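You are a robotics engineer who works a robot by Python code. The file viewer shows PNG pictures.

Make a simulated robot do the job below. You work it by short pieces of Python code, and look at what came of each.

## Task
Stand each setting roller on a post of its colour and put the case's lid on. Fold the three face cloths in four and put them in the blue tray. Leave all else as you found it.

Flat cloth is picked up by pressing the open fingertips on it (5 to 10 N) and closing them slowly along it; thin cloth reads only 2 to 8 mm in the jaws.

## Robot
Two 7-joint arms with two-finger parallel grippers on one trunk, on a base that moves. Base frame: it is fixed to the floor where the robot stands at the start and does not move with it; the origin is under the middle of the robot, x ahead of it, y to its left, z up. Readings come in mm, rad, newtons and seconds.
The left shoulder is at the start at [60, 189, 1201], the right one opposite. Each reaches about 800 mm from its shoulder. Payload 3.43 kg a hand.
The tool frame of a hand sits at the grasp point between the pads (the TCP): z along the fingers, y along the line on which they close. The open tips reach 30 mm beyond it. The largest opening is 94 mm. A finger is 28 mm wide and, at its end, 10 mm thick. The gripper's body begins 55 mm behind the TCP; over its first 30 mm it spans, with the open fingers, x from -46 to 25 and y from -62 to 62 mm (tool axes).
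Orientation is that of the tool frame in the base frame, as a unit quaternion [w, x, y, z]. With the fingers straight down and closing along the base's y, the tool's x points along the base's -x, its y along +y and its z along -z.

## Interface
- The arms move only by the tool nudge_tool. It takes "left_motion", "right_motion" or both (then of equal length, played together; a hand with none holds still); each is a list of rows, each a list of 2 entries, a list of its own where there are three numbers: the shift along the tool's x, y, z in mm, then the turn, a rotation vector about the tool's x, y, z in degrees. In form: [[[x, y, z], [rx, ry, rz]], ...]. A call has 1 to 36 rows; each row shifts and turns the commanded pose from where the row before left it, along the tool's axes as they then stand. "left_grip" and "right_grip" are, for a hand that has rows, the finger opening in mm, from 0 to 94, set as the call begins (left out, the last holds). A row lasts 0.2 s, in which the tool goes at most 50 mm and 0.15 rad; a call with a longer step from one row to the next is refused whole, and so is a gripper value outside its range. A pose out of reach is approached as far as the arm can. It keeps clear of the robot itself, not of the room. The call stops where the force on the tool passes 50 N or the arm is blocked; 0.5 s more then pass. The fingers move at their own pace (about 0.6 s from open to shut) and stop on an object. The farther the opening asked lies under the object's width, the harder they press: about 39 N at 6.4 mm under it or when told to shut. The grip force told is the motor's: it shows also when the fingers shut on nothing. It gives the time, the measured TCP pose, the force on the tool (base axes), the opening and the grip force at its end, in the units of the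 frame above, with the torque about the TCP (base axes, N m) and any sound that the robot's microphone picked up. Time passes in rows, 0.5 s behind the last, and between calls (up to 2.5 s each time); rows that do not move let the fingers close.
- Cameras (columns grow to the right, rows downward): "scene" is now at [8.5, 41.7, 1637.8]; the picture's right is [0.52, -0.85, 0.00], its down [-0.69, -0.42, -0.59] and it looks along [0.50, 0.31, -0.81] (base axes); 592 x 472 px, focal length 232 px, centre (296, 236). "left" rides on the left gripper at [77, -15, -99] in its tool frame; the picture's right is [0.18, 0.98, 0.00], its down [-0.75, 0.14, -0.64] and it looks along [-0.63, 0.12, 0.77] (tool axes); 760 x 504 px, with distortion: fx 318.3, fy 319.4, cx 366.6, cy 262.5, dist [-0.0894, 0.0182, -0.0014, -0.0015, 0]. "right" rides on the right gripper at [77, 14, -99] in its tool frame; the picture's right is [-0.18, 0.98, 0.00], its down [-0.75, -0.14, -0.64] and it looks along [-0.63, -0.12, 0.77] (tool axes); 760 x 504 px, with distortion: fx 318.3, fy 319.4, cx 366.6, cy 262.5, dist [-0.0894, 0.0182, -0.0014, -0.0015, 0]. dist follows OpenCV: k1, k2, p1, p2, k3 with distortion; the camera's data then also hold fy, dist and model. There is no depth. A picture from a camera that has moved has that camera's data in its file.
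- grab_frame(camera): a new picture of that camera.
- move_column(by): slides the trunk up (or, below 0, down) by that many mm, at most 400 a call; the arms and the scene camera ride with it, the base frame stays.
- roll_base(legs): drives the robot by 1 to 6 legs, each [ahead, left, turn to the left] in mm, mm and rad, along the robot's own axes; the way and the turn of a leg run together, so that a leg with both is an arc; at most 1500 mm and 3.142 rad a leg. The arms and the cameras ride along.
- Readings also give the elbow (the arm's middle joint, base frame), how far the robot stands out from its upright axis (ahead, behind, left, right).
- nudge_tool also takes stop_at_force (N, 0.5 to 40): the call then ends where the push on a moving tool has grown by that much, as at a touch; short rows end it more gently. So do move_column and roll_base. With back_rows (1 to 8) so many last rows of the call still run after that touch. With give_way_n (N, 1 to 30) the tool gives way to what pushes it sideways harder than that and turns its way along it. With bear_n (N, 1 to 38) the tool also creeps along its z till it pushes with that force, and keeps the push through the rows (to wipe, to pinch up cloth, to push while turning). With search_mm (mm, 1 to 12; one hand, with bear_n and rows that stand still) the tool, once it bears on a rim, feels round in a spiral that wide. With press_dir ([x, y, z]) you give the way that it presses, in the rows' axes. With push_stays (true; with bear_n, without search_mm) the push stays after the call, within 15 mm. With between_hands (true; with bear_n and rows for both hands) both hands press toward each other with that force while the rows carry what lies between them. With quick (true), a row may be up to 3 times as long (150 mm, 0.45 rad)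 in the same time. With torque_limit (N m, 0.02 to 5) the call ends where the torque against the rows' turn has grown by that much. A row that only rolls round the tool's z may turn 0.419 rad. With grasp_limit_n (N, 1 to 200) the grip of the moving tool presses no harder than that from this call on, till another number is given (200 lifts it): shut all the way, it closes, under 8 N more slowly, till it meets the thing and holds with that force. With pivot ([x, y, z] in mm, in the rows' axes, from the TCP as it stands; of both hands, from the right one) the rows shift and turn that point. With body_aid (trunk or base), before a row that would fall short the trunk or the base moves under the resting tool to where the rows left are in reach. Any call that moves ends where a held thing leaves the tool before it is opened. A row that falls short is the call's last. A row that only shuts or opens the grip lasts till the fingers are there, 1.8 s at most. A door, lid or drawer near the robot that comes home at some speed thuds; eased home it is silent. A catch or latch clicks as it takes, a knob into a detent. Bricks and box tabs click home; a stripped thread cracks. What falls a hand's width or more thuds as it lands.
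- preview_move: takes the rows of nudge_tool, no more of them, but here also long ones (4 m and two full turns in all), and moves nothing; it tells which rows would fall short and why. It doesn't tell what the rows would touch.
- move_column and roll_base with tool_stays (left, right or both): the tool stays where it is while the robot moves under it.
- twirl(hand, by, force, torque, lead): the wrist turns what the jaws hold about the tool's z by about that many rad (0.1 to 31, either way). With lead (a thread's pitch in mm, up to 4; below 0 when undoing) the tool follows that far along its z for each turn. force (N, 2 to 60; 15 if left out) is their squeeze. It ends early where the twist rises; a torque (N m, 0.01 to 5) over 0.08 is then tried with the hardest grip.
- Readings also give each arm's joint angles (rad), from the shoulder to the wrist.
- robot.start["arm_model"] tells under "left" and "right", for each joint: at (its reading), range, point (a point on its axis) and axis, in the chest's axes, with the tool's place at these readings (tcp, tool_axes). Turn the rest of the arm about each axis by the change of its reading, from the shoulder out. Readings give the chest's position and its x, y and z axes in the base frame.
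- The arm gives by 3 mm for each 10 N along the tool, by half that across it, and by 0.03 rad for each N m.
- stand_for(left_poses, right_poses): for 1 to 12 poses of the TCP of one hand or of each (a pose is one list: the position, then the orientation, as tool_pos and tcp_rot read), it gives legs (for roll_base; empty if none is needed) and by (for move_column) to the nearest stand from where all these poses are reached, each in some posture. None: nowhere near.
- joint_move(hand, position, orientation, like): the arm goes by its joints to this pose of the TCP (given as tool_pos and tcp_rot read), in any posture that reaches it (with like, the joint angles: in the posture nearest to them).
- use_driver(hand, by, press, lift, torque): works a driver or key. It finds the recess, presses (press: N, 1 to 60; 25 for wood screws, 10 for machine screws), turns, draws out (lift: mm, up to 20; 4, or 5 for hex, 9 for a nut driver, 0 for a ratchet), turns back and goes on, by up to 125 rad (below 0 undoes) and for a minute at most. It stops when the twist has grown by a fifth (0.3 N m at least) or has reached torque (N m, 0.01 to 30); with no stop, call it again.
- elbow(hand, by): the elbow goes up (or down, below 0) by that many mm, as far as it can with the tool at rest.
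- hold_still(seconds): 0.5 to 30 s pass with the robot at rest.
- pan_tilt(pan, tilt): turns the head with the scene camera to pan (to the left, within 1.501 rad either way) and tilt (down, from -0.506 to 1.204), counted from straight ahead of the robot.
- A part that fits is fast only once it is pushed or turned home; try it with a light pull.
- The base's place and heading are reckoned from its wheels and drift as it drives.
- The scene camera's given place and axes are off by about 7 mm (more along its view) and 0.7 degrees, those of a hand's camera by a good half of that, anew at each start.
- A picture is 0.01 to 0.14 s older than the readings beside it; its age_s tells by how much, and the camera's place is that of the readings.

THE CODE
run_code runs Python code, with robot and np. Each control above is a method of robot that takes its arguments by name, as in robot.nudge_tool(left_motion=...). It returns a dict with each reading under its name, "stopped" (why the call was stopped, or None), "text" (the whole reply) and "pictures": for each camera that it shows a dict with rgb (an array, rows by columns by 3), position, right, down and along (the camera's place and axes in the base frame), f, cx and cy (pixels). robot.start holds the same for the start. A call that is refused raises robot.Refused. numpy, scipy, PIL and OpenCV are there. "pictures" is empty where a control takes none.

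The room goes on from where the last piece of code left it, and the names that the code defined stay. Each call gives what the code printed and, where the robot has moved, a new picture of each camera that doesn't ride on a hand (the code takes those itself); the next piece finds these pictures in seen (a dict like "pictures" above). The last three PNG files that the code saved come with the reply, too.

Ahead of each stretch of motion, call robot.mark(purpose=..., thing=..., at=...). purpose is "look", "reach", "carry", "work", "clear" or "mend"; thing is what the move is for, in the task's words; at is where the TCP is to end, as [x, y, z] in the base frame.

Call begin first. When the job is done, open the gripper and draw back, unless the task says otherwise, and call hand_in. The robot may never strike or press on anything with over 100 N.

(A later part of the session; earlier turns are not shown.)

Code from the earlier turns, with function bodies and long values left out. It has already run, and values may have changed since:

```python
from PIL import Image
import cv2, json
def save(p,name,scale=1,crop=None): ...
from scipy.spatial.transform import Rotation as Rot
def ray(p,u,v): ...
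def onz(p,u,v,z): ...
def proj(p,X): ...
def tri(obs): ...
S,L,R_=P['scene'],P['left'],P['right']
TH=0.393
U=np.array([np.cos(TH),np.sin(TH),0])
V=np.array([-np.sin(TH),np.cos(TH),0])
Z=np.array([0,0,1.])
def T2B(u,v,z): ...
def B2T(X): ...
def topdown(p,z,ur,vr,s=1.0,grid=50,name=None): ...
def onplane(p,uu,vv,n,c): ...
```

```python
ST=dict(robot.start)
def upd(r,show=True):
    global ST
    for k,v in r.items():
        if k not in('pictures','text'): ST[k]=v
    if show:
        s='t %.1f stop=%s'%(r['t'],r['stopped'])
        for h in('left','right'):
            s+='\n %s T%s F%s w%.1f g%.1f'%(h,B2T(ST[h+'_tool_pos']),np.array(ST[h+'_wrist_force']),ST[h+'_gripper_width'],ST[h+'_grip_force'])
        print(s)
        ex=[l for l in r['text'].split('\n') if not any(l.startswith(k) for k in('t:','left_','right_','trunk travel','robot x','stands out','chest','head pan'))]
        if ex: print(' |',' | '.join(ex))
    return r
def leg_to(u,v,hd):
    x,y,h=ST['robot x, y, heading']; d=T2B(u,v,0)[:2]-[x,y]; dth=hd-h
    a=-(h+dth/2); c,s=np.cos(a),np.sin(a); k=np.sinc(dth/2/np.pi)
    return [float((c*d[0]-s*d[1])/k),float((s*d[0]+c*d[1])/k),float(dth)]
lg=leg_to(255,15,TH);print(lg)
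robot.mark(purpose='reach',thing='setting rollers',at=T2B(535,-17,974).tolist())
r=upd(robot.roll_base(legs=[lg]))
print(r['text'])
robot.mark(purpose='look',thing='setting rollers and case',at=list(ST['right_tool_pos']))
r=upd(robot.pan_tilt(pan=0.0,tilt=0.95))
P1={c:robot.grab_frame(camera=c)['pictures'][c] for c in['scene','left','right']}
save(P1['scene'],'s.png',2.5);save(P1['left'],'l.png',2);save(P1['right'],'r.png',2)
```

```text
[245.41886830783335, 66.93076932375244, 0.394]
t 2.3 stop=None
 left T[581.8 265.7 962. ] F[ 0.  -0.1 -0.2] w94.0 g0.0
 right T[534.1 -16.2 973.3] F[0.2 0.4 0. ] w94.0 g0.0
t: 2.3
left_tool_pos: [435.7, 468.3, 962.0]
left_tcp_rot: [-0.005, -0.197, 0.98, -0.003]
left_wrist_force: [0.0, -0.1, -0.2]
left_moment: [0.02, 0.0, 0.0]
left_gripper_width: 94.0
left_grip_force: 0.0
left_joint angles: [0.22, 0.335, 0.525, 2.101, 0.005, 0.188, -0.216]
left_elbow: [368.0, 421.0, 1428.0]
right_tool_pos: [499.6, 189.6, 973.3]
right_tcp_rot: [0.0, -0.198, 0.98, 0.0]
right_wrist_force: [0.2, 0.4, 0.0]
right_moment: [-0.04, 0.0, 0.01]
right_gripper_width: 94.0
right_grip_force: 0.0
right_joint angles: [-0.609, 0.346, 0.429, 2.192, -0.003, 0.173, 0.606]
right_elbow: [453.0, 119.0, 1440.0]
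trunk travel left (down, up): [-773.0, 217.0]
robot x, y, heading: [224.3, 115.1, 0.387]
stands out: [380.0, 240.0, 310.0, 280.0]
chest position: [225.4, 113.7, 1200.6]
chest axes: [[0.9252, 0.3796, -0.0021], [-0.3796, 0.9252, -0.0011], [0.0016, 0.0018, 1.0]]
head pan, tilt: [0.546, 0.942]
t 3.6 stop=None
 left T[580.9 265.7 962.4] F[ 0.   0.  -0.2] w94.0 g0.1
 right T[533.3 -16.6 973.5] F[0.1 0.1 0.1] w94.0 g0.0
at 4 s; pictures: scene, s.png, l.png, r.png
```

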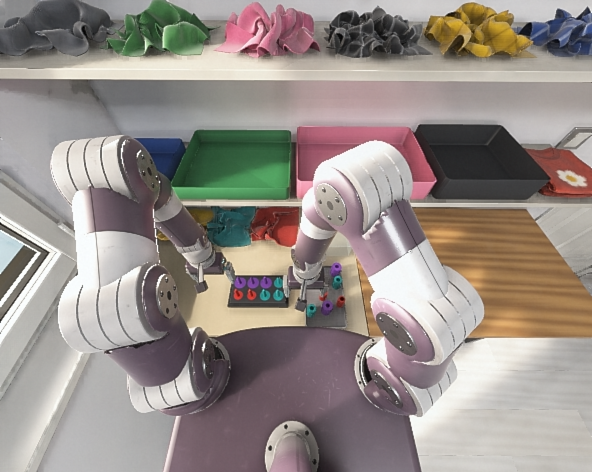

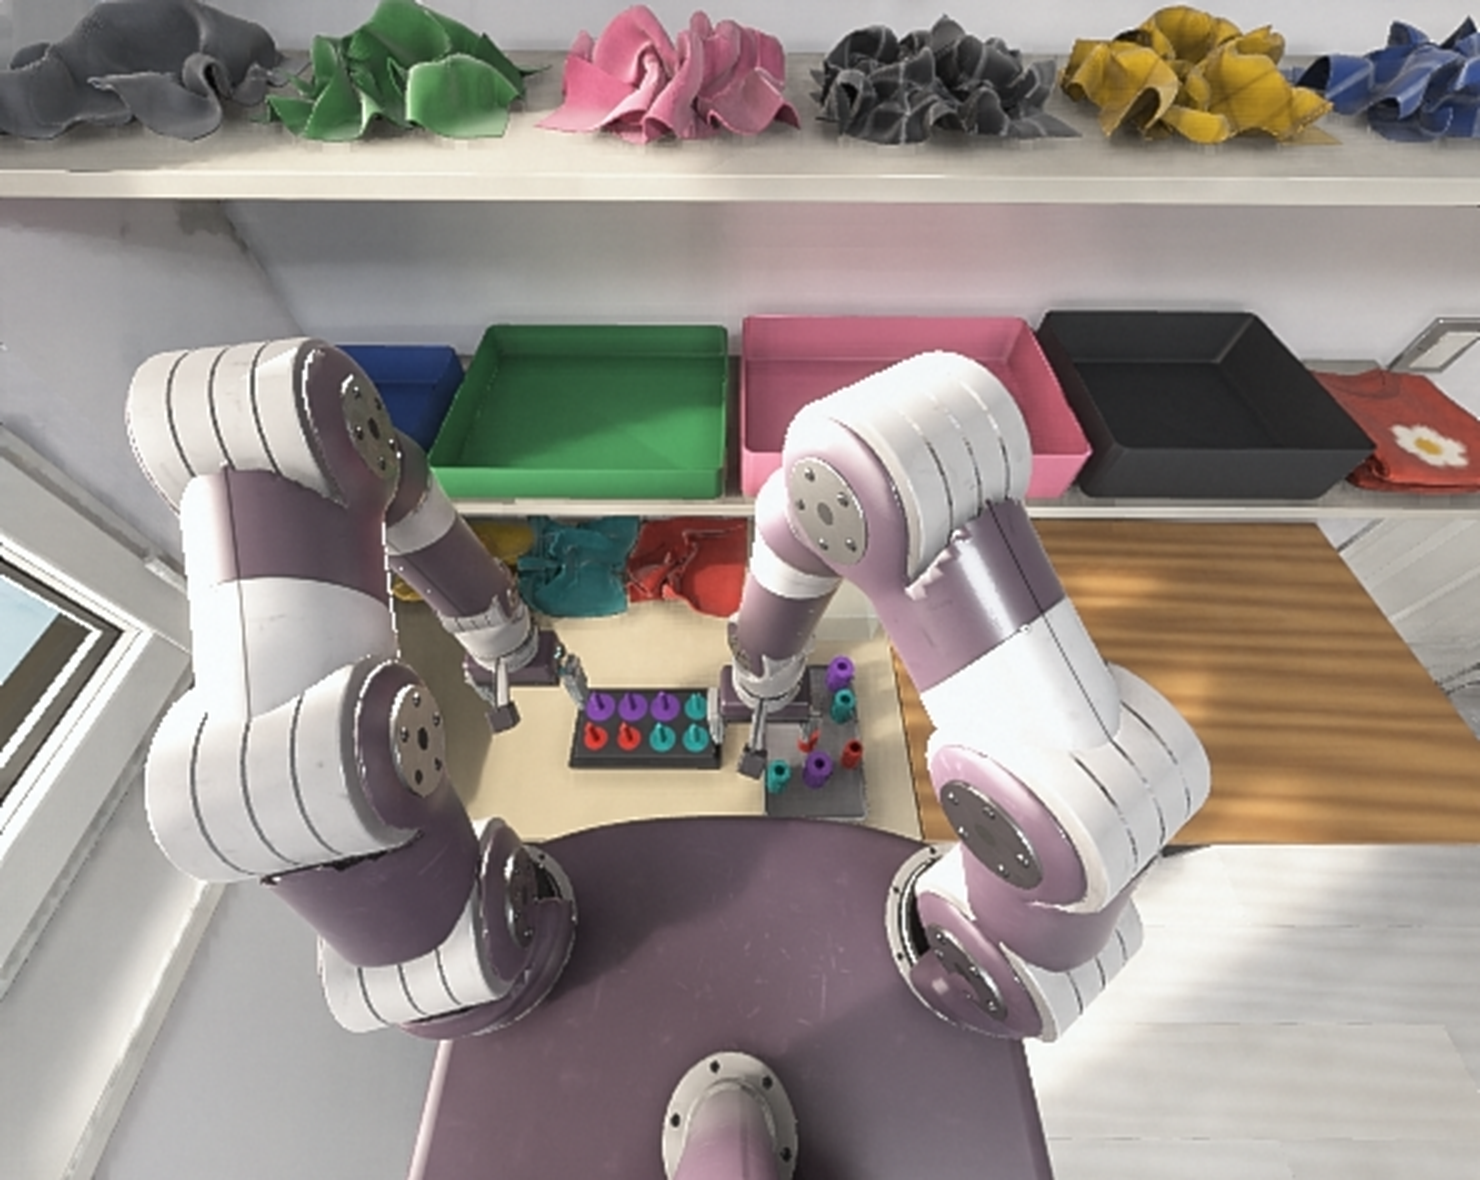

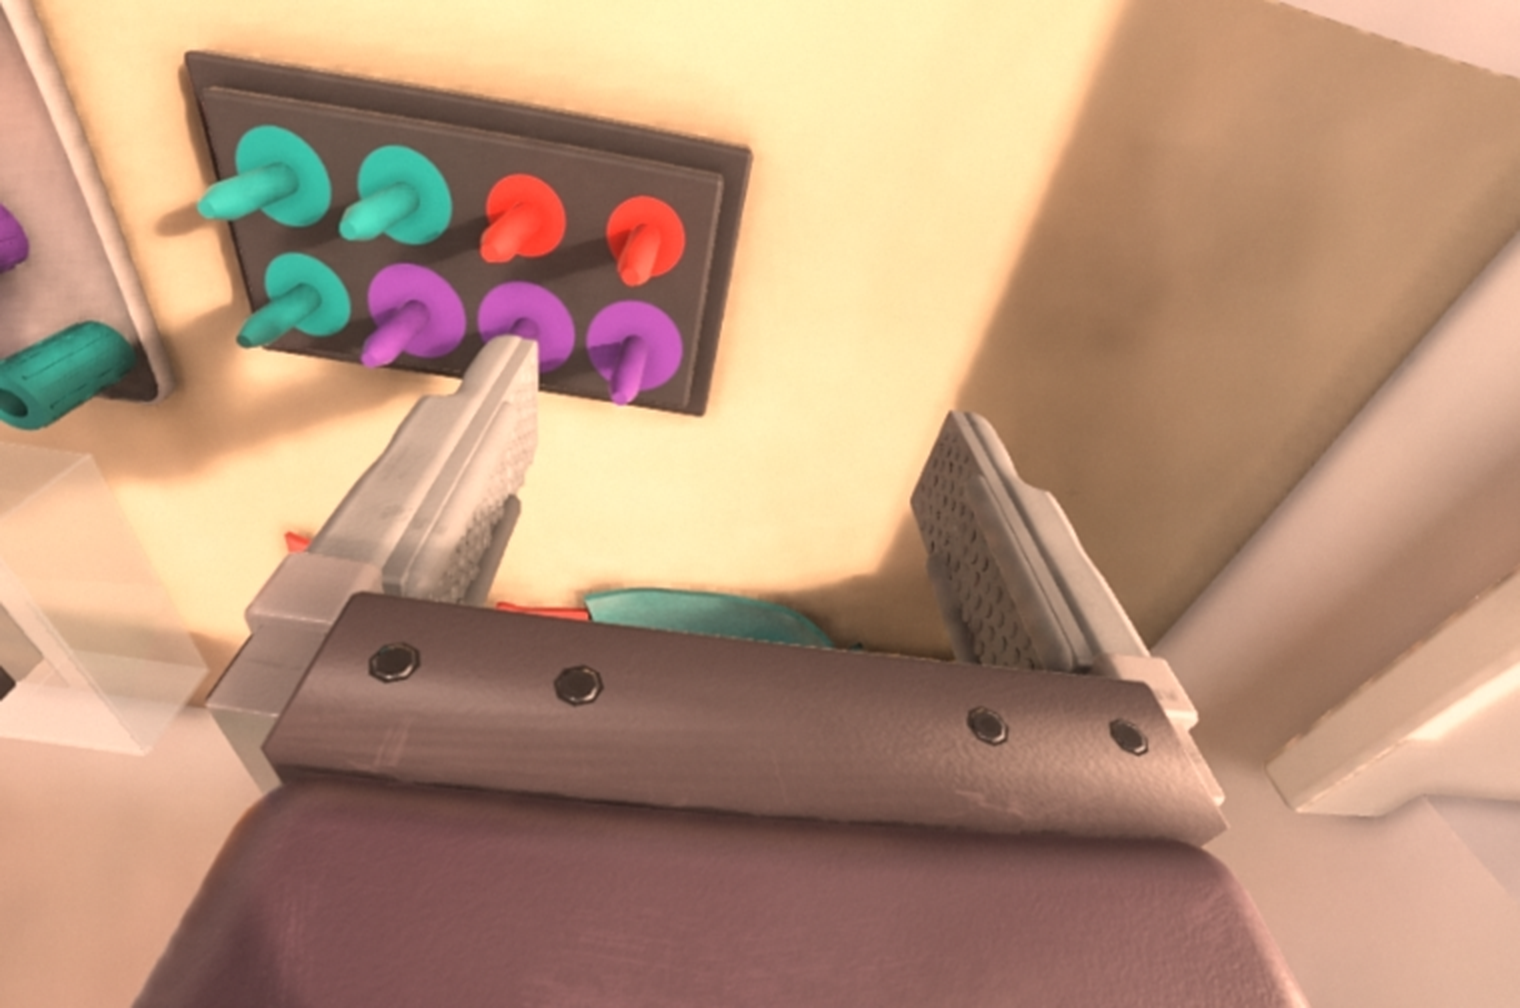

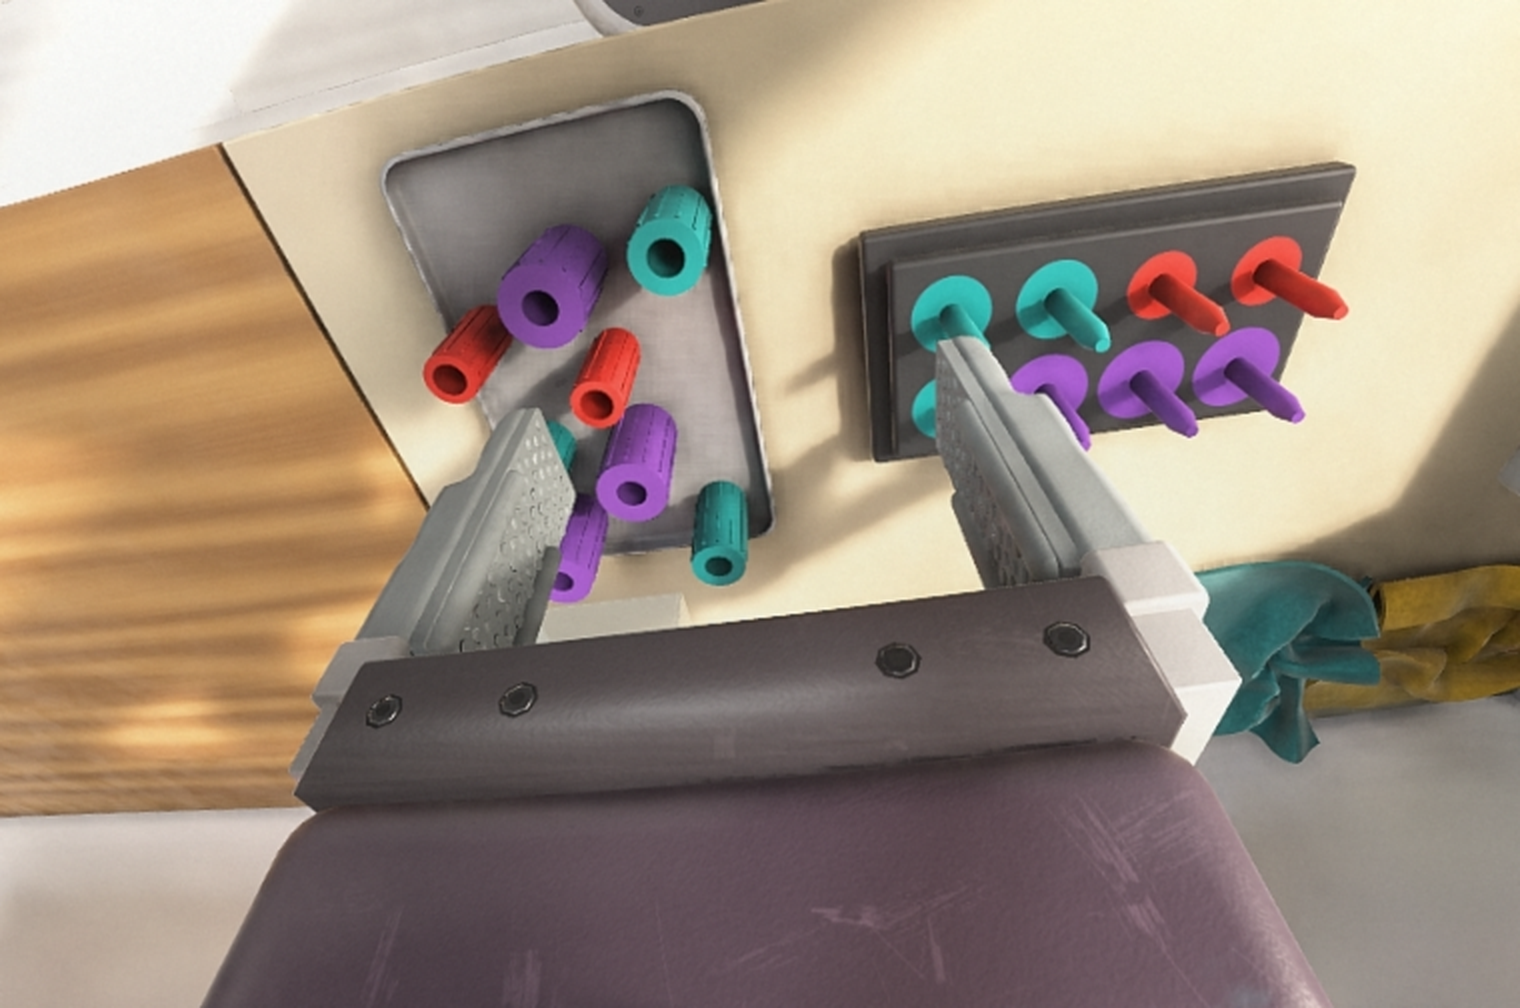

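```python
S1,L1,R1=P1['scene'],P1['left'],P1['right']
def triT(obs):
    X,e=tri(obs); return B2T(X),e
Ld=dict(t1=(283,176),t2=(404,195),r1=(526,215),r2=(646,236),t3=(307,294),p1=(417,310),p2=(526,327),p3=(635,346))
Rd=dict(t1=(952,312),t2=(1056,299),r1=(1162,285),r2=(1266,271),p2=(1141,380),p3=(1237,366))
Lt=dict(t1=(207,207),t2=(350,230),r1=(492,251),r2=(634,274),t3=(246,339),p1=(371,358),p3=(622,396))
Rt=dict(t2=(1103,344),r1=(1222,327),r2=(1342,311),p1=(1085,443),p2=(1192,430),p3=(1299,416))
h=lambda p,uv,s=2:(p,(uv[0]+.5)/s-.5,(uv[1]+.5)/s-.5)
for k in Rd: print('disc',k,triT([h(L1,Ld[k]),h(R1,Rd[k])]))
for k in Rt:
    if k in Lt: print('tip',k,triT([h(L1,Lt[k]),h(R1,Rt[k])]))
print('case',triT([h(L1,(187,53)),h(R1,(862,233))]),triT([h(L1,(752,150)),h(R1,(1355,166))]))
print('roller far teal',triT([h(L1,(12,402)),h(R1,(718,566))]))
print('lid near-left bottom',triT([h(L1,(90,456)),h(R1,(681,594))]))
print('teal cloth corner',triT([h(S1,(625,612),2.5),h(L1,(585,597))]))
# shelf and trays from the two head pictures
for nm,a,b in [('green BR',(832,254),(726,326)),('pink BL',(851,246),(744,318)),('black BL',(1125,259),(1047,312)),('black BR',(1315,271),(1252,313)),('black FR',(1406,383),(1374,448)),('blue BR',(610,250),(458,348)),('green FRbot',(812,379),(720,498))]:
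    print(nm,triT([h(S,a,2.5),h(S1,b,2.5)]))
print({k:v for k,v in S1.items() if k!='rgb'})
save(R1,'r.png',5,(190,30,410,330))
save(L1,'l.png',5,(0,150,160,400))
```

```text
disc t1 (array([584. ,  78. , 785.4]), [0.1, 0.1])
disc t2 (array([584.7, 127.3, 785.2]), [0.6, 0.6])
disc r1 (array([584.8, 177.4, 785.9]), [0.9, 0.9])
disc r2 (array([584.7, 226.9, 786.5]), [1.1, 1.1])
disc p2 (array([634. , 177.2, 786.1]), [1.3, 1.3])
disc p3 (array([633.7, 227.1, 786.7]), [1.0, 1.0])
tip t2 (array([585.7, 127.8, 833.1]), [0.4, 0.4])
tip r1 (array([585.4, 177.8, 833.2]), [0.7, 0.7])
tip r2 (array([585. , 228. , 834.1]), [1.1, 1.1])
tip p1 (array([634.7, 128.1, 833. ]), [0.4, 0.4])
tip p3 (array([634.6, 227.7, 834.2]), [1.5, 1.5])
case (array([546.7,  40.2, 770.5]), [1.0, 1.0]) (array([546.9, 264.2, 773.6]), [1.3, 1.3])
roller far teal (array([692.3, -55. , 819.9]), [0.1, 0.1])
lid near-left bottom (array([769.6, -98.3, 760.7]), [0.2, 0.2])
teal cloth corner (array([834.5, 214.7, 767.6]), [10.5, 10.5])
green BR (array([1054. ,   38.4, 1185.2]), [3.2, 3.2])
pink BL (array([1030.8,   11.5, 1209.7]), [1.5, 1.5])
black BL (array([1026.3, -398.2, 1220. ]), [0.7, 0.7])
black BR (array([ 982.4, -634.8, 1241.2]), [1.0, 1.0])
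black FR (array([ 751. , -661.3, 1220.2]), [0.8, 0.8])
blue BR (array([ 997.7,  401.7, 1189.2]), [4.0, 4.0])
green FRbot (array([ 743.7,   43.1, 1156.4]), [3.5, 3.5])
{'position': array([ 241.1,  119.8, 1637.3]), 'right': array([ 0.4, -0.9,  0. ]), 'down': array([-0.8, -0.3, -0.6]), 'along': array([ 0.5,  0.2, -0.8]), 'f': 232.4, 'cx': 296.0, 'cy': 236.0, 'age_s': 0.036}
at 4 s; pictures: r.png, l.png
```

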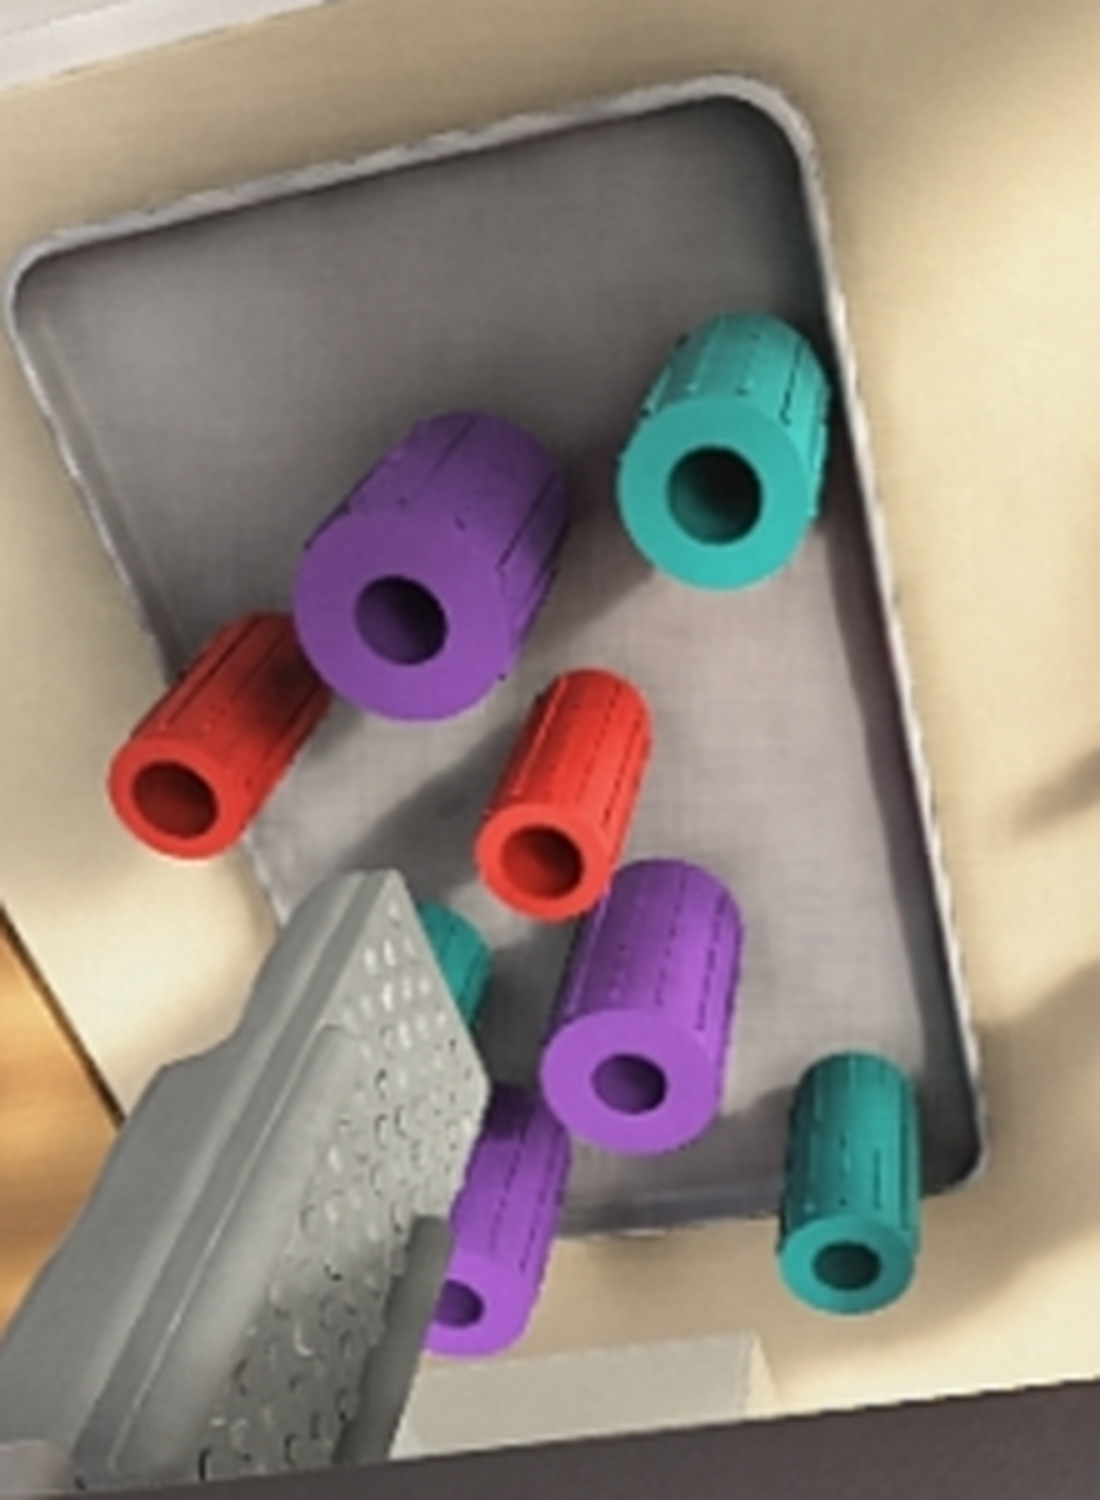

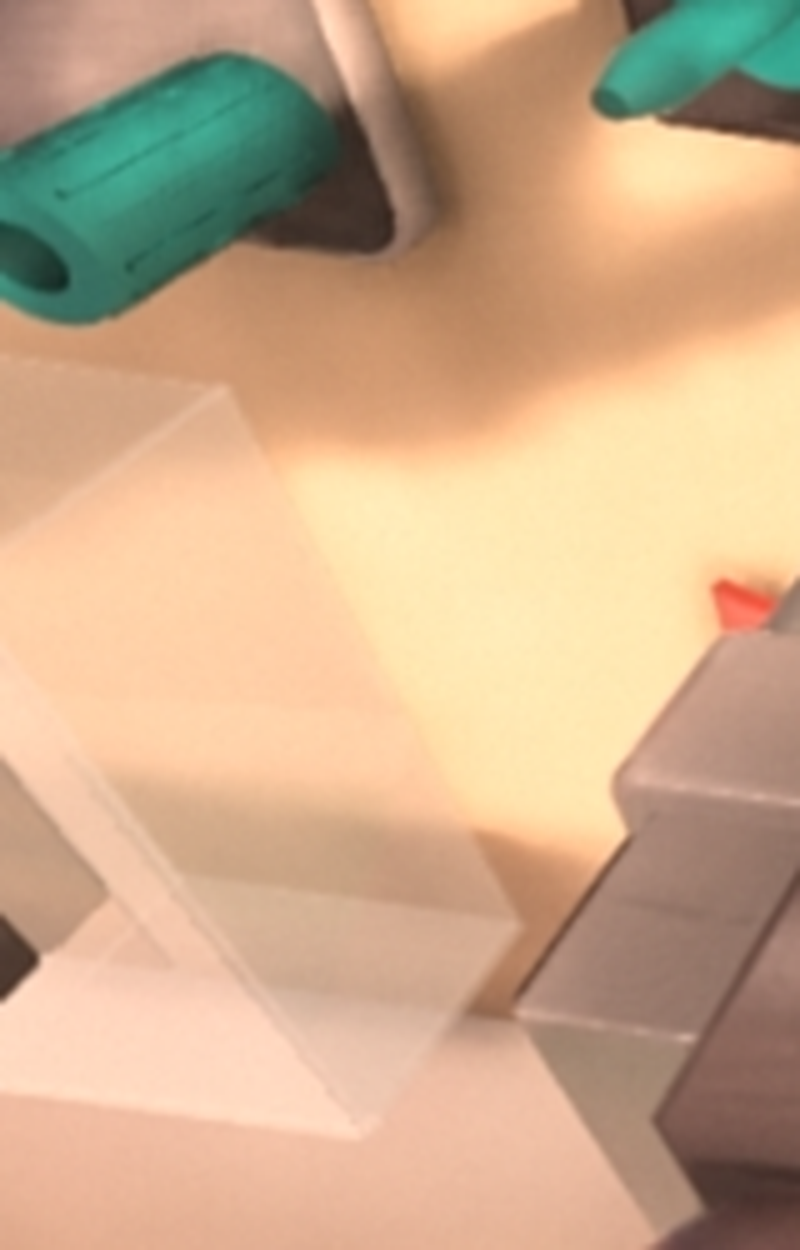

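```python
def q2R(q): return Rot.from_quat([q[1],q[2],q[3],q[0]]).as_matrix()
def R2q(R):
    q=Rot.from_matrix(R).as_quat(); return [float(q[3]),float(q[0]),float(q[1]),float(q[2])]
def pose(hand): return np.array(ST[hand+'_tool_pos'],float),q2R(ST[hand+'_tcp_rot'])
def intool(p,hand):
    t,R=pose(hand); q=dict(p); q['position']=R.T@(np.array(p['position'])-t)
    for k in('right','down','along'): q[k]=R.T@np.array(p[k])
    return q
Rt_=intool(R1,'right');Lt_=intool(L1,'left')
print(Rt_['position'],Lt_['position'])
def draw(p,pts,name,scale=4,crop=None,col=(255,0,0)):
    im=Image.fromarray(np.asarray(p['rgb']).astype(np.uint8))
    c=crop or (0,0,im.width,im.height)
    im=np.array(im.crop(c).resize((int((c[2]-c[0])*scale),int((c[3]-c[1])*scale)),Image.LANCZOS))
    for x,y in pts:
        cv2.circle(im,(int(round((x+.5-c[0])*scale)),int(round((y+.5-c[1])*scale))),3,col,-1)
    Image.fromarray(im).save(name)
fp=[[x,y,z] for x in(-14,0,14) for y in(-47,47) for z in(30,0,-30)]
draw(R1,proj(Rt_,fp),'r.png',4,(190,150,570,350))
draw(L1,proj(Lt_,fp),'l.png',4,(170,150,560,350))
tops=dict(tA=(715,495),pA=(400,620),rA=(175,798),rB=(541,861),pB=(628,1083),tC=(847,1263),pC=(451,1303))
ROL={}
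for k,(x,y) in tops.items():
    ROL[k]=B2T(onz(R1,190+(x+.5)/5-.5,30+(y+.5)/5-.5,820));print(k,ROL[k])
f=lambda x,y,z=820:onz(R1,190+(x+.5)/5-.5,30+(y+.5)/5-.5,z)
print('teal dia',np.linalg.norm(f(618,495)-f(815,490)),'hole',np.linalg.norm(f(668,495)-f(763,495)))
print('purple dia',np.linalg.norm(f(293,610)-f(515,630)),'red',np.linalg.norm(f(476,858)-f(608,865)))
print('scene',[B2T(onz(S1,x/2.5,y/2.5,820)) for x,y in [(778,769),(819,762),(854,747),(845,699),(841,666)]])
```

```text
[  77.8   14.1 -100.6] [ 76.  -16.1 -99.2]
tA [526.7 -42.8 820. ]
pA [536.4 -98.5 820. ]
rA [ 559. -150.  820.]
rB [583.7 -89.5 820. ]
pB [634.9 -88.  820. ]
tC [691.3 -54.6 820. ]
pC [ 687.5 -145.2  820. ]
teal dia 30.76383247166522 hole 14.82055657066623
purple dia 36.438319708989525 red 23.85609344346597
scene [array([540.6, -37.4, 820. ]), array([550.4, -96.3, 820. ]), array([ 572.2, -148.9,  820. ]), array([ 647.7, -144.1,  820. ]), array([ 704.2, -144. ,  820. ])]
at 4 s; pictures: r.png, l.png
```

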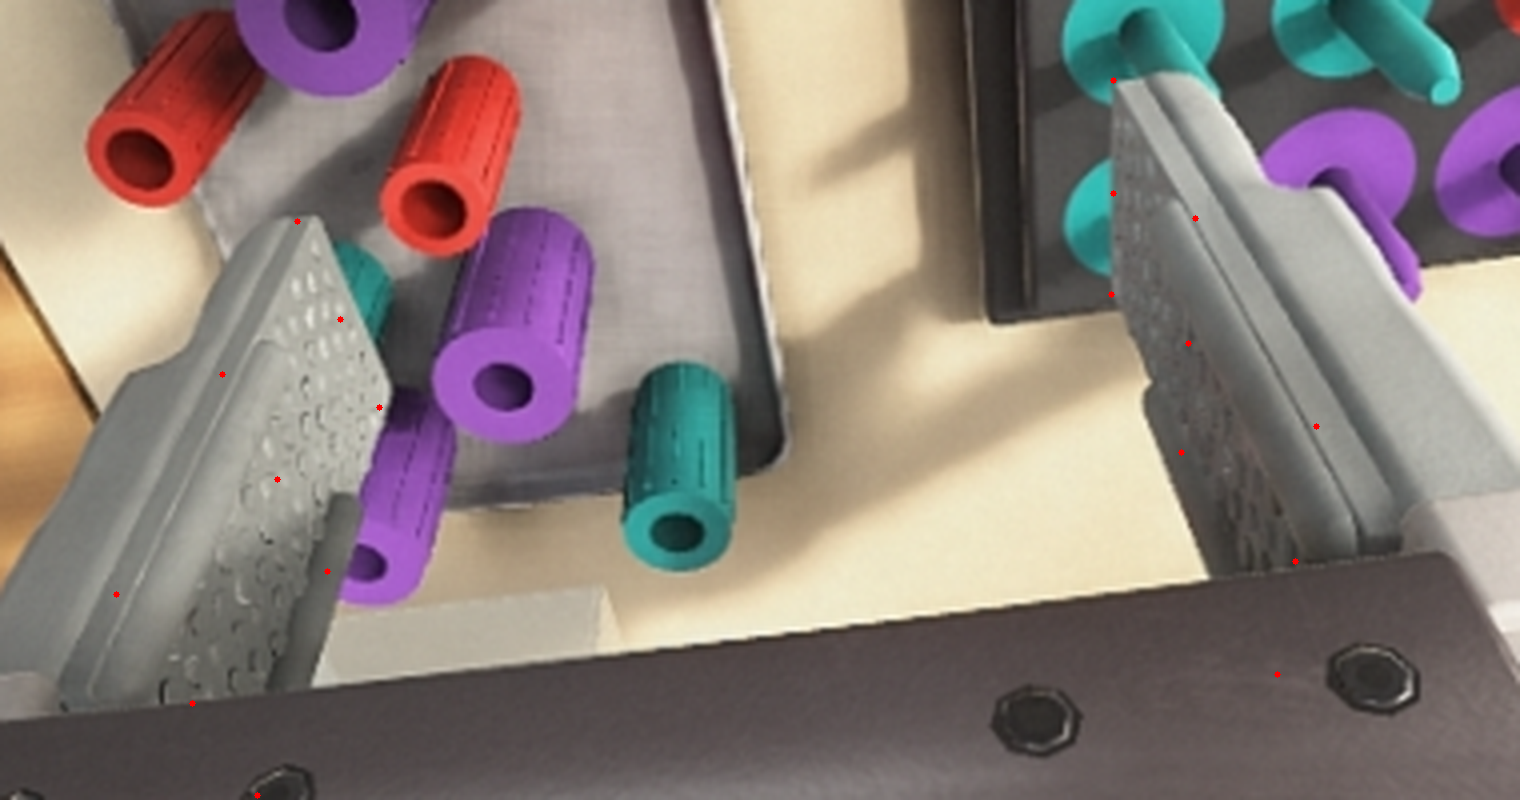

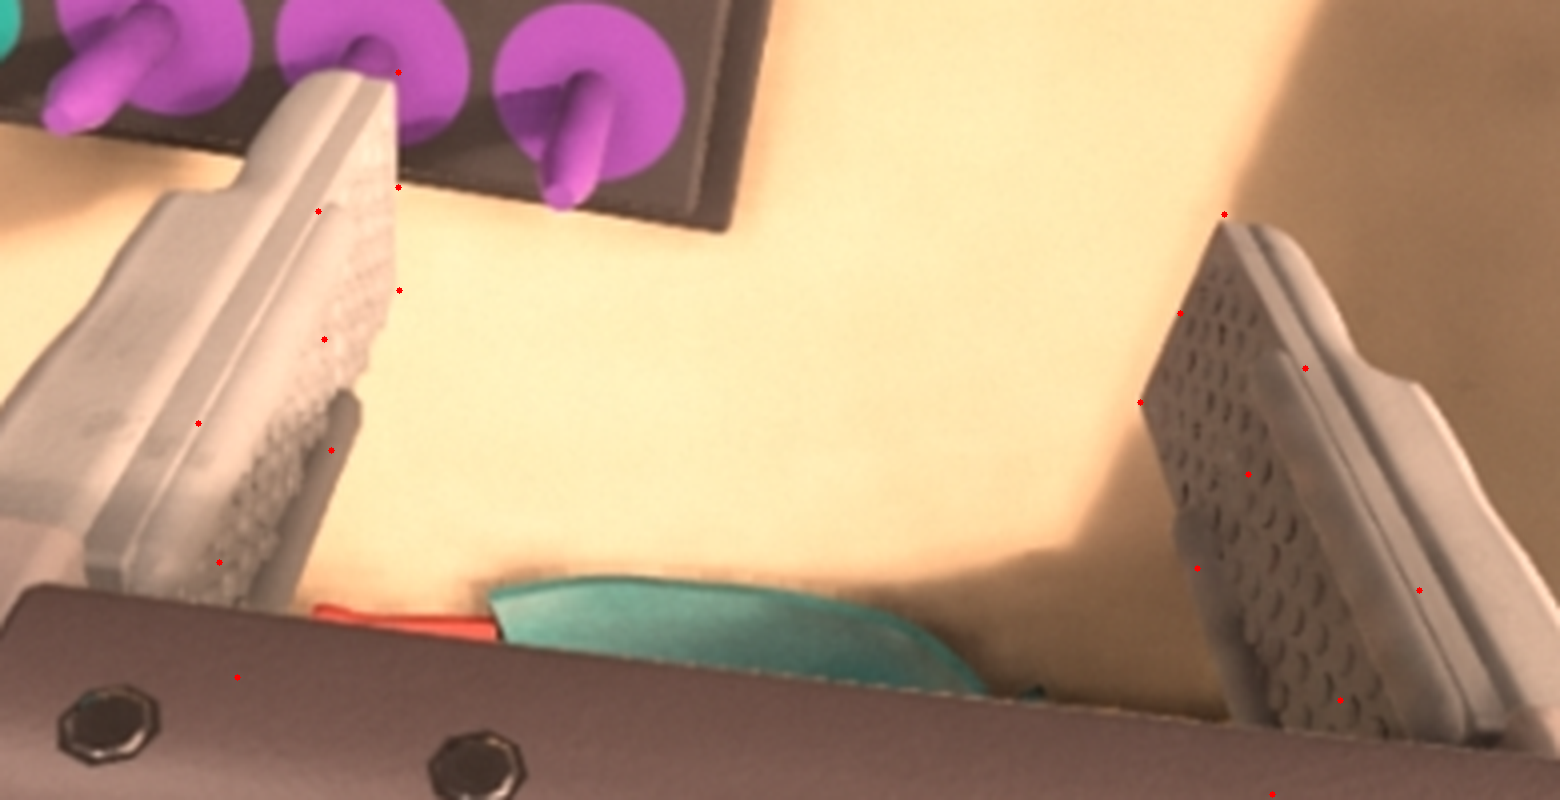

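```python
R0=np.diag([-1.,1,-1])
def ORI(yaw=0,tilt=0,roll=0):
    # yaw (deg) in table axes, tilt: fingers lean toward the yaw direction, roll about the fingers
    return Rot.from_euler('z',TH+np.radians(yaw)).as_matrix()@R0@Rot.from_euler('y',-np.radians(tilt)).as_matrix()@Rot.from_euler('z',np.radians(roll)).as_matrix()
CMD={'left':None,'right':None}
def cur(hand):
    t,R=pose(hand)
    c=CMD[hand]
    if c is not None and np.linalg.norm(c[0]-t)<4 and Rot.from_matrix(c[1].T@R).magnitude()<0.03: return c
    return t,R
def densify(start,wps,blend=30):
    # polyline with rounded corners; wps: (table xyz, R or None)
    pts=[start[0]];Rs=[start[1]]
    for w,R in wps:
        pts.append(T2B(*w));Rs.append(Rs[-1] if R is None else R)
    Pd=[];Q=[]
    n=len(pts)
    def at(i,a):
        return pts[i]+(pts[i+1]-pts[i])*a, Rs[i]@Rot.from_rotvec(Rot.from_matrix(Rs[i].T@Rs[i+1]).as_rotvec()*a).as_matrix()
    Ls=[max(np.linalg.norm(pts[i+1]-pts[i]),1e-6) for i in range(n-1)]
    bl=blend if hasattr(blend,'__len__') else [blend]*(n-2)
    b=[0]+[min(bl[i-1],Ls[i-1]*(0.5 if i>1 else .9),Ls[i]*(0.5 if i<n-2 else .9)) for i in range(1,n-1)]+[0]
    for i in range(n-1):
        a0=b[i]/Ls[i];a1=1-b[i+1]/Ls[i]
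        for a in np.linspace(a0,a1,30):
            p,R=at(i,a);Pd.append(p);Q.append(R)
        if i<n-2 and b[i+1]>0:
            pa,Ra=at(i,a1);pb,Rb=at(i+1,b[i+1]/Ls[i+1])
            for s in np.linspace(0,1,20)[1:-1]:
                Pd.append((1-s)**2*pa+2*s*(1-s)*pts[i+1]+s*s*pb)
                Q.append(Ra@Rot.from_rotvec(Rot.from_matrix(Ra.T@Rb).as_rotvec()*s).as_matrix())
    return np.array(Pd),Q
def cost(Pd,Q,step,rstep):
    d=np.linalg.norm(np.diff(Pd,axis=0),axis=1)/step
    a=np.array([Rot.from_matrix(Q[i].T@Q[i+1]).magnitude() for i in range(len(Q)-1)])/rstep
    return np.concatenate([[0],np.cumsum(np.maximum(np.maximum(d,a),1e-9))])
def profile(n,ease=True):
    w=np.ones(n)
    if ease and n>=4: w[0]=.55;w[-1]=.4;w[-2]=.8
    return np.concatenate([[0],np.cumsum(w)])/w.sum(),w.sum()
def sample(Pd,Q,c,fr):
    out=[]
    for s in fr*c[-1]:
        i=min(max(np.searchsorted(c,s)-1,0),len(c)-2);a=np.clip((s-c[i])/(c[i+1]-c[i]),0,1)
        out.append((Pd[i]+(Pd[i+1]-Pd[i])*a,Q[i]@Rot.from_rotvec(Rot.from_matrix(Q[i].T@Q[i+1]).as_rotvec()*a).as_matrix()))
    return out
def torows(ps):
    rows=[]
    for (p,R),(p2,R2) in zip(ps[:-1],ps[1:]):
        rows.append([(R.T@(p2-p)).round(3).tolist(),np.degrees(Rot.from_matrix(R.T@R2).as_rotvec()).round(4).tolist()])
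    return rows
def plan(paths,step=42,rstep=0.135,blend=30,ease=True,nmin=1,starts=None):
    D={}
    for hd,w in paths.items():
        Pd,Q=densify((starts or {}).get(hd) or cur(hd),w,blend);D[hd]=(Pd,Q,cost(Pd,Q,step,rstep))
    need=max(d[2][-1] for d in D.values());n=nmin
    while profile(n,ease)[1]<need: n+=1
    fr=profile(n,ease)[0]
    return {hd:sample(*d,fr) for hd,d in D.items()}
Z0=[[0,0,0],[0,0,0]]
def run(ps,grip=None,pre=0,post=0,show=True,**kw):
    rows={hd:[Z0]*pre+torows(p)+[Z0]*post for hd,p in ps.items()}
    n=len(next(iter(rows.values())))
    k=int(np.ceil(n/36));cuts=np.linspace(0,n,k+1).round().astype(int)
    for a,b in zip(cuts[:-1],cuts[1:]):
        args={hd+'_motion':rw[a:b] for hd,rw in rows.items()}
        for hd,g in (grip or {}).items(): args[hd+'_grip']=g
        r=upd(robot.nudge_tool(**args,**kw),show and b==n)
        if r['stopped']:
            if b!=n: upd(r)
            break
    for hd,p in ps.items(): CMD[hd]=None if (r['stopped'] or 'bear_n' in kw or 'give_way_n' in kw) else p[-1]
    return r
def go(left=None,right=None,lg=None,rg=None,step=42,rstep=0.135,blend=30,ease=True,nmin=1,pre=0,post=0,show=True,**kw):
    paths={k:v for k,v in(('left',left),('right',right)) if v}
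    g={k:v for k,v in(('left',lg),('right',rg)) if v is not None}
    return run(plan(paths,step,rstep,blend,ease,nmin),g,pre,post,show,**kw)
def grip(left=None,right=None,n=1,show=True,**kw):
    a={}
    for hd,g in(('left',left),('right',right)):
        if g is not None: a[hd+'_motion']=[Z0]*n;a[hd+'_grip']=g
    return upd(robot.nudge_tool(**a,**kw),show)
def prev(left=None,right=None,**kw):
    a={}
    for hd,w in(('left',left),('right',right)):
        if w:
            ps=[cur(hd)]
            for x,R in w: ps.append((T2B(*x),ps[-1][1] if R is None else R))
            a[hd+'_motion']=torows(ps)
    r=robot.preview_move(**a);print(r['text']);return r
def mark(purpose,thing,at): robot.mark(purpose=purpose,thing=thing,at=[float(x) for x in T2B(*at).round(1)])
def snap(c):
    r=robot.grab_frame(camera=c);upd(r,False) if 'right_tool_pos' in r else None
    return r['pictures'][c]
def TP(hd): return B2T(ST[hd+'_tool_pos'])
ROL['tB']=np.array([633.,-145,820])
RAD=dict(t=15.3,p=18.2,r=12)
POST={k:np.array(v) for k,v in dict(t1=(585,78),t2=(585,127.7),r1=(585,177.6),r2=(585,227.5),t3=(634.5,78),p1=(634.5,127.7),p2=(634.5,177.6),p3=(634.5,227.5)).items()}
def clear(c,yaw,opn,obst):
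    y=np.radians(yaw);ex=np.array([np.cos(y),np.sin(y)]);ey=np.array([-np.sin(y),np.cos(y)]);m=99
    for o,r in obst:
        d=np.array(o[:2])-c[:2];a=max(abs(d@ex)-14,0);b=abs(d@ey);b=max(b-(opn/2+10.5),0)
        m=min(m,np.hypot(a,b)-r)
    return m
order=[('tA','t3'),('pA','p3'),('rB','r2'),('pB','p2'),('tC','t2'),('rA','r1'),('tB','t1'),('pC','p1')]
order=[('tA','t3'),('pA','p1'),('rB','r2'),('pB','p3'),('pC','p2'),('rA','r1'),('tC','t2'),('tB','t1')]
def show_order(order):
    left_=dict(ROL);done={}
    for a,b in order:
        c=left_.pop(a);r=RAD[a[0]]
        ob=[(v,RAD[k[0]]) for k,v in left_.items()]
        ob2=[(v,RAD[k[0]] if k in done else 4.5) for k,v in POST.items() if k!=b]
        print(a,b,' '.join('%d:(%.0f,%.0f)'%(y,clear(c,y,2*r+14,ob),clear(POST[b],y,2*r+7,ob2)) for y in(-15,0,15,30,45,60,75,90)))
        done[b]=1
show_order(order)
prev(right=[((634.5,227.5,930),ORI(45)),((634.5,227.5,858),None),((690,-145,930),ORI(30)),((690,-145,832),None)])
```

```text
tA t3 -15:(3,14) 0:(5,16) 15:(5,14) 30:(3,13) 45:(5,17) 60:(11,13) 75:(19,14) 90:(24,16)
pA p1 -15:(11,1) 0:(6,2) 15:(8,1) 30:(8,0) 45:(6,6) 60:(5,11) 75:(-2,11) 90:(-0,13)
rB r2 -15:(17,18) 0:(19,19) 15:(18,18) 30:(13,16) 45:(6,18) 60:(1,16) 75:(1,17) 90:(4,19)
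pB p3 -15:(5,11) 0:(6,13) 15:(4,11) 30:(5,11) 45:(13,9) 60:(21,3) 75:(19,4) 90:(13,5)
pC p2 -15:(23,-2) 0:(25,-1) 15:(23,-2) 30:(18,-3) 45:(9,3) 60:(2,11) 75:(2,11) 90:(3,13)
rA r1 -15:(41,10) 0:(45,12) 15:(43,10) 30:(37,8) 45:(31,5) 60:(27,2) 75:(27,4) 90:(29,5)
tC t2 -15:(57,7) 0:(57,9) 15:(61,7) 30:(68,6) 45:(76,4) 60:(78,-1) 75:(73,0) 90:(65,2)
tB t1 -15:(99,3) 0:(99,5) 15:(99,3) 30:(99,2) 45:(99,6) 60:(99,2) 75:(99,3) 90:(99,5)
right hand would fall short: row 1, 2, 3 (row 1: the arm would meet the other arm; short by 42.0 mm and 0.122 rad; another posture of the arm reaches the last pose; with body_aid the robot looks for a place from which the rows are in reach)
at 4 s; pictures: scene
```

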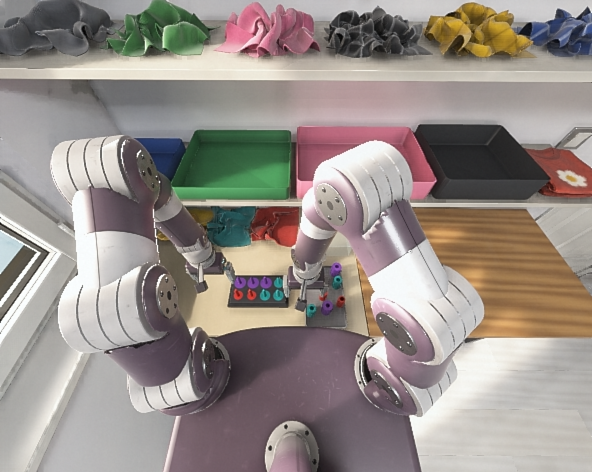

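```python
import random
def score(order):
    left_=dict(ROL);done={};out=[];m=99;tot=0
    for a,b in order:
        c=left_.pop(a);r=RAD[a[0]]
        ob=[(v,RAD[k[0]]) for k,v in left_.items()]
        ob2=[(v,RAD[k[0]] if k in done else 4.5) for k,v in POST.items() if k!=b]
        best=max((min(clear(c,y,2*r+14,ob),clear(POST[b],y,2*r+7,ob2),12)-abs(y-40)*.01,y) for y in(0,15,30,45,60,75))
        out.append((a,b,best[1],round(best[0],1)));m=min(m,best[0]);tot+=best[0];done[b]=1
    return m+tot*.02,out
random.seed(0);best=(-9,None)
for it in range(1500):
    ks=['pA','pB','pC','rA','rB','tB','tC'];random.shuffle(ks);ks=['tA']+ks
    ps={c:[k for k in POST if k[0]==c] for c in'tpr'}
    for c in ps: random.shuffle(ps[c])
    s=score([(k,ps[k[0]].pop()) for k in ks])
    if s[0]>best[0]: best=s
print(best)
ORDER=best[1]
a,b,y,_=ORDER[0]
mark('reach','teal setting roller',(*ROL[a][:2],880))
go(right=[((*ROL[a][:2],880),ORI(y))],left=[((560,440,965),ORI(-10))],rg=46)
R2=snap('right');L2=snap('left')
save(R2,'r.png',2);save(L2,'l.png',2)
print(CMD['right'][0]-pose('right')[0])
```

```text
(np.float64(8.067789941242653), [('tA', 't3', 75, 11.7), ('rB', 'r2', 30, 11.9), ('pC', 'p3', 0, 11.6), ('pB', 'p1', 75, np.float64(10.8)), ('pA', 'p2', 75, np.float64(10.8)), ('rA', 'r1', 0, np.float64(11.5)), ('tC', 't2', 0, np.float64(8.2)), ('tB', 't1', 45, np.float64(6.4))])
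t 7.2 stop=None
 left T[559.  438.8 965.7] F[0.2 0.1 0. ] w94.0 g0.0
 right T[526.2 -42.9 880.5] F[0.  0.3 0.5] w45.8 g0.1
 | left joints allow a turn about the tool's z of: [2.094, -3.84] | right joints allow a turn about the tool's z of: [3.665, -5.061]
[ 0.5  0.3 -0.5]
at 7 s; pictures: scene, r.png, l.png
```

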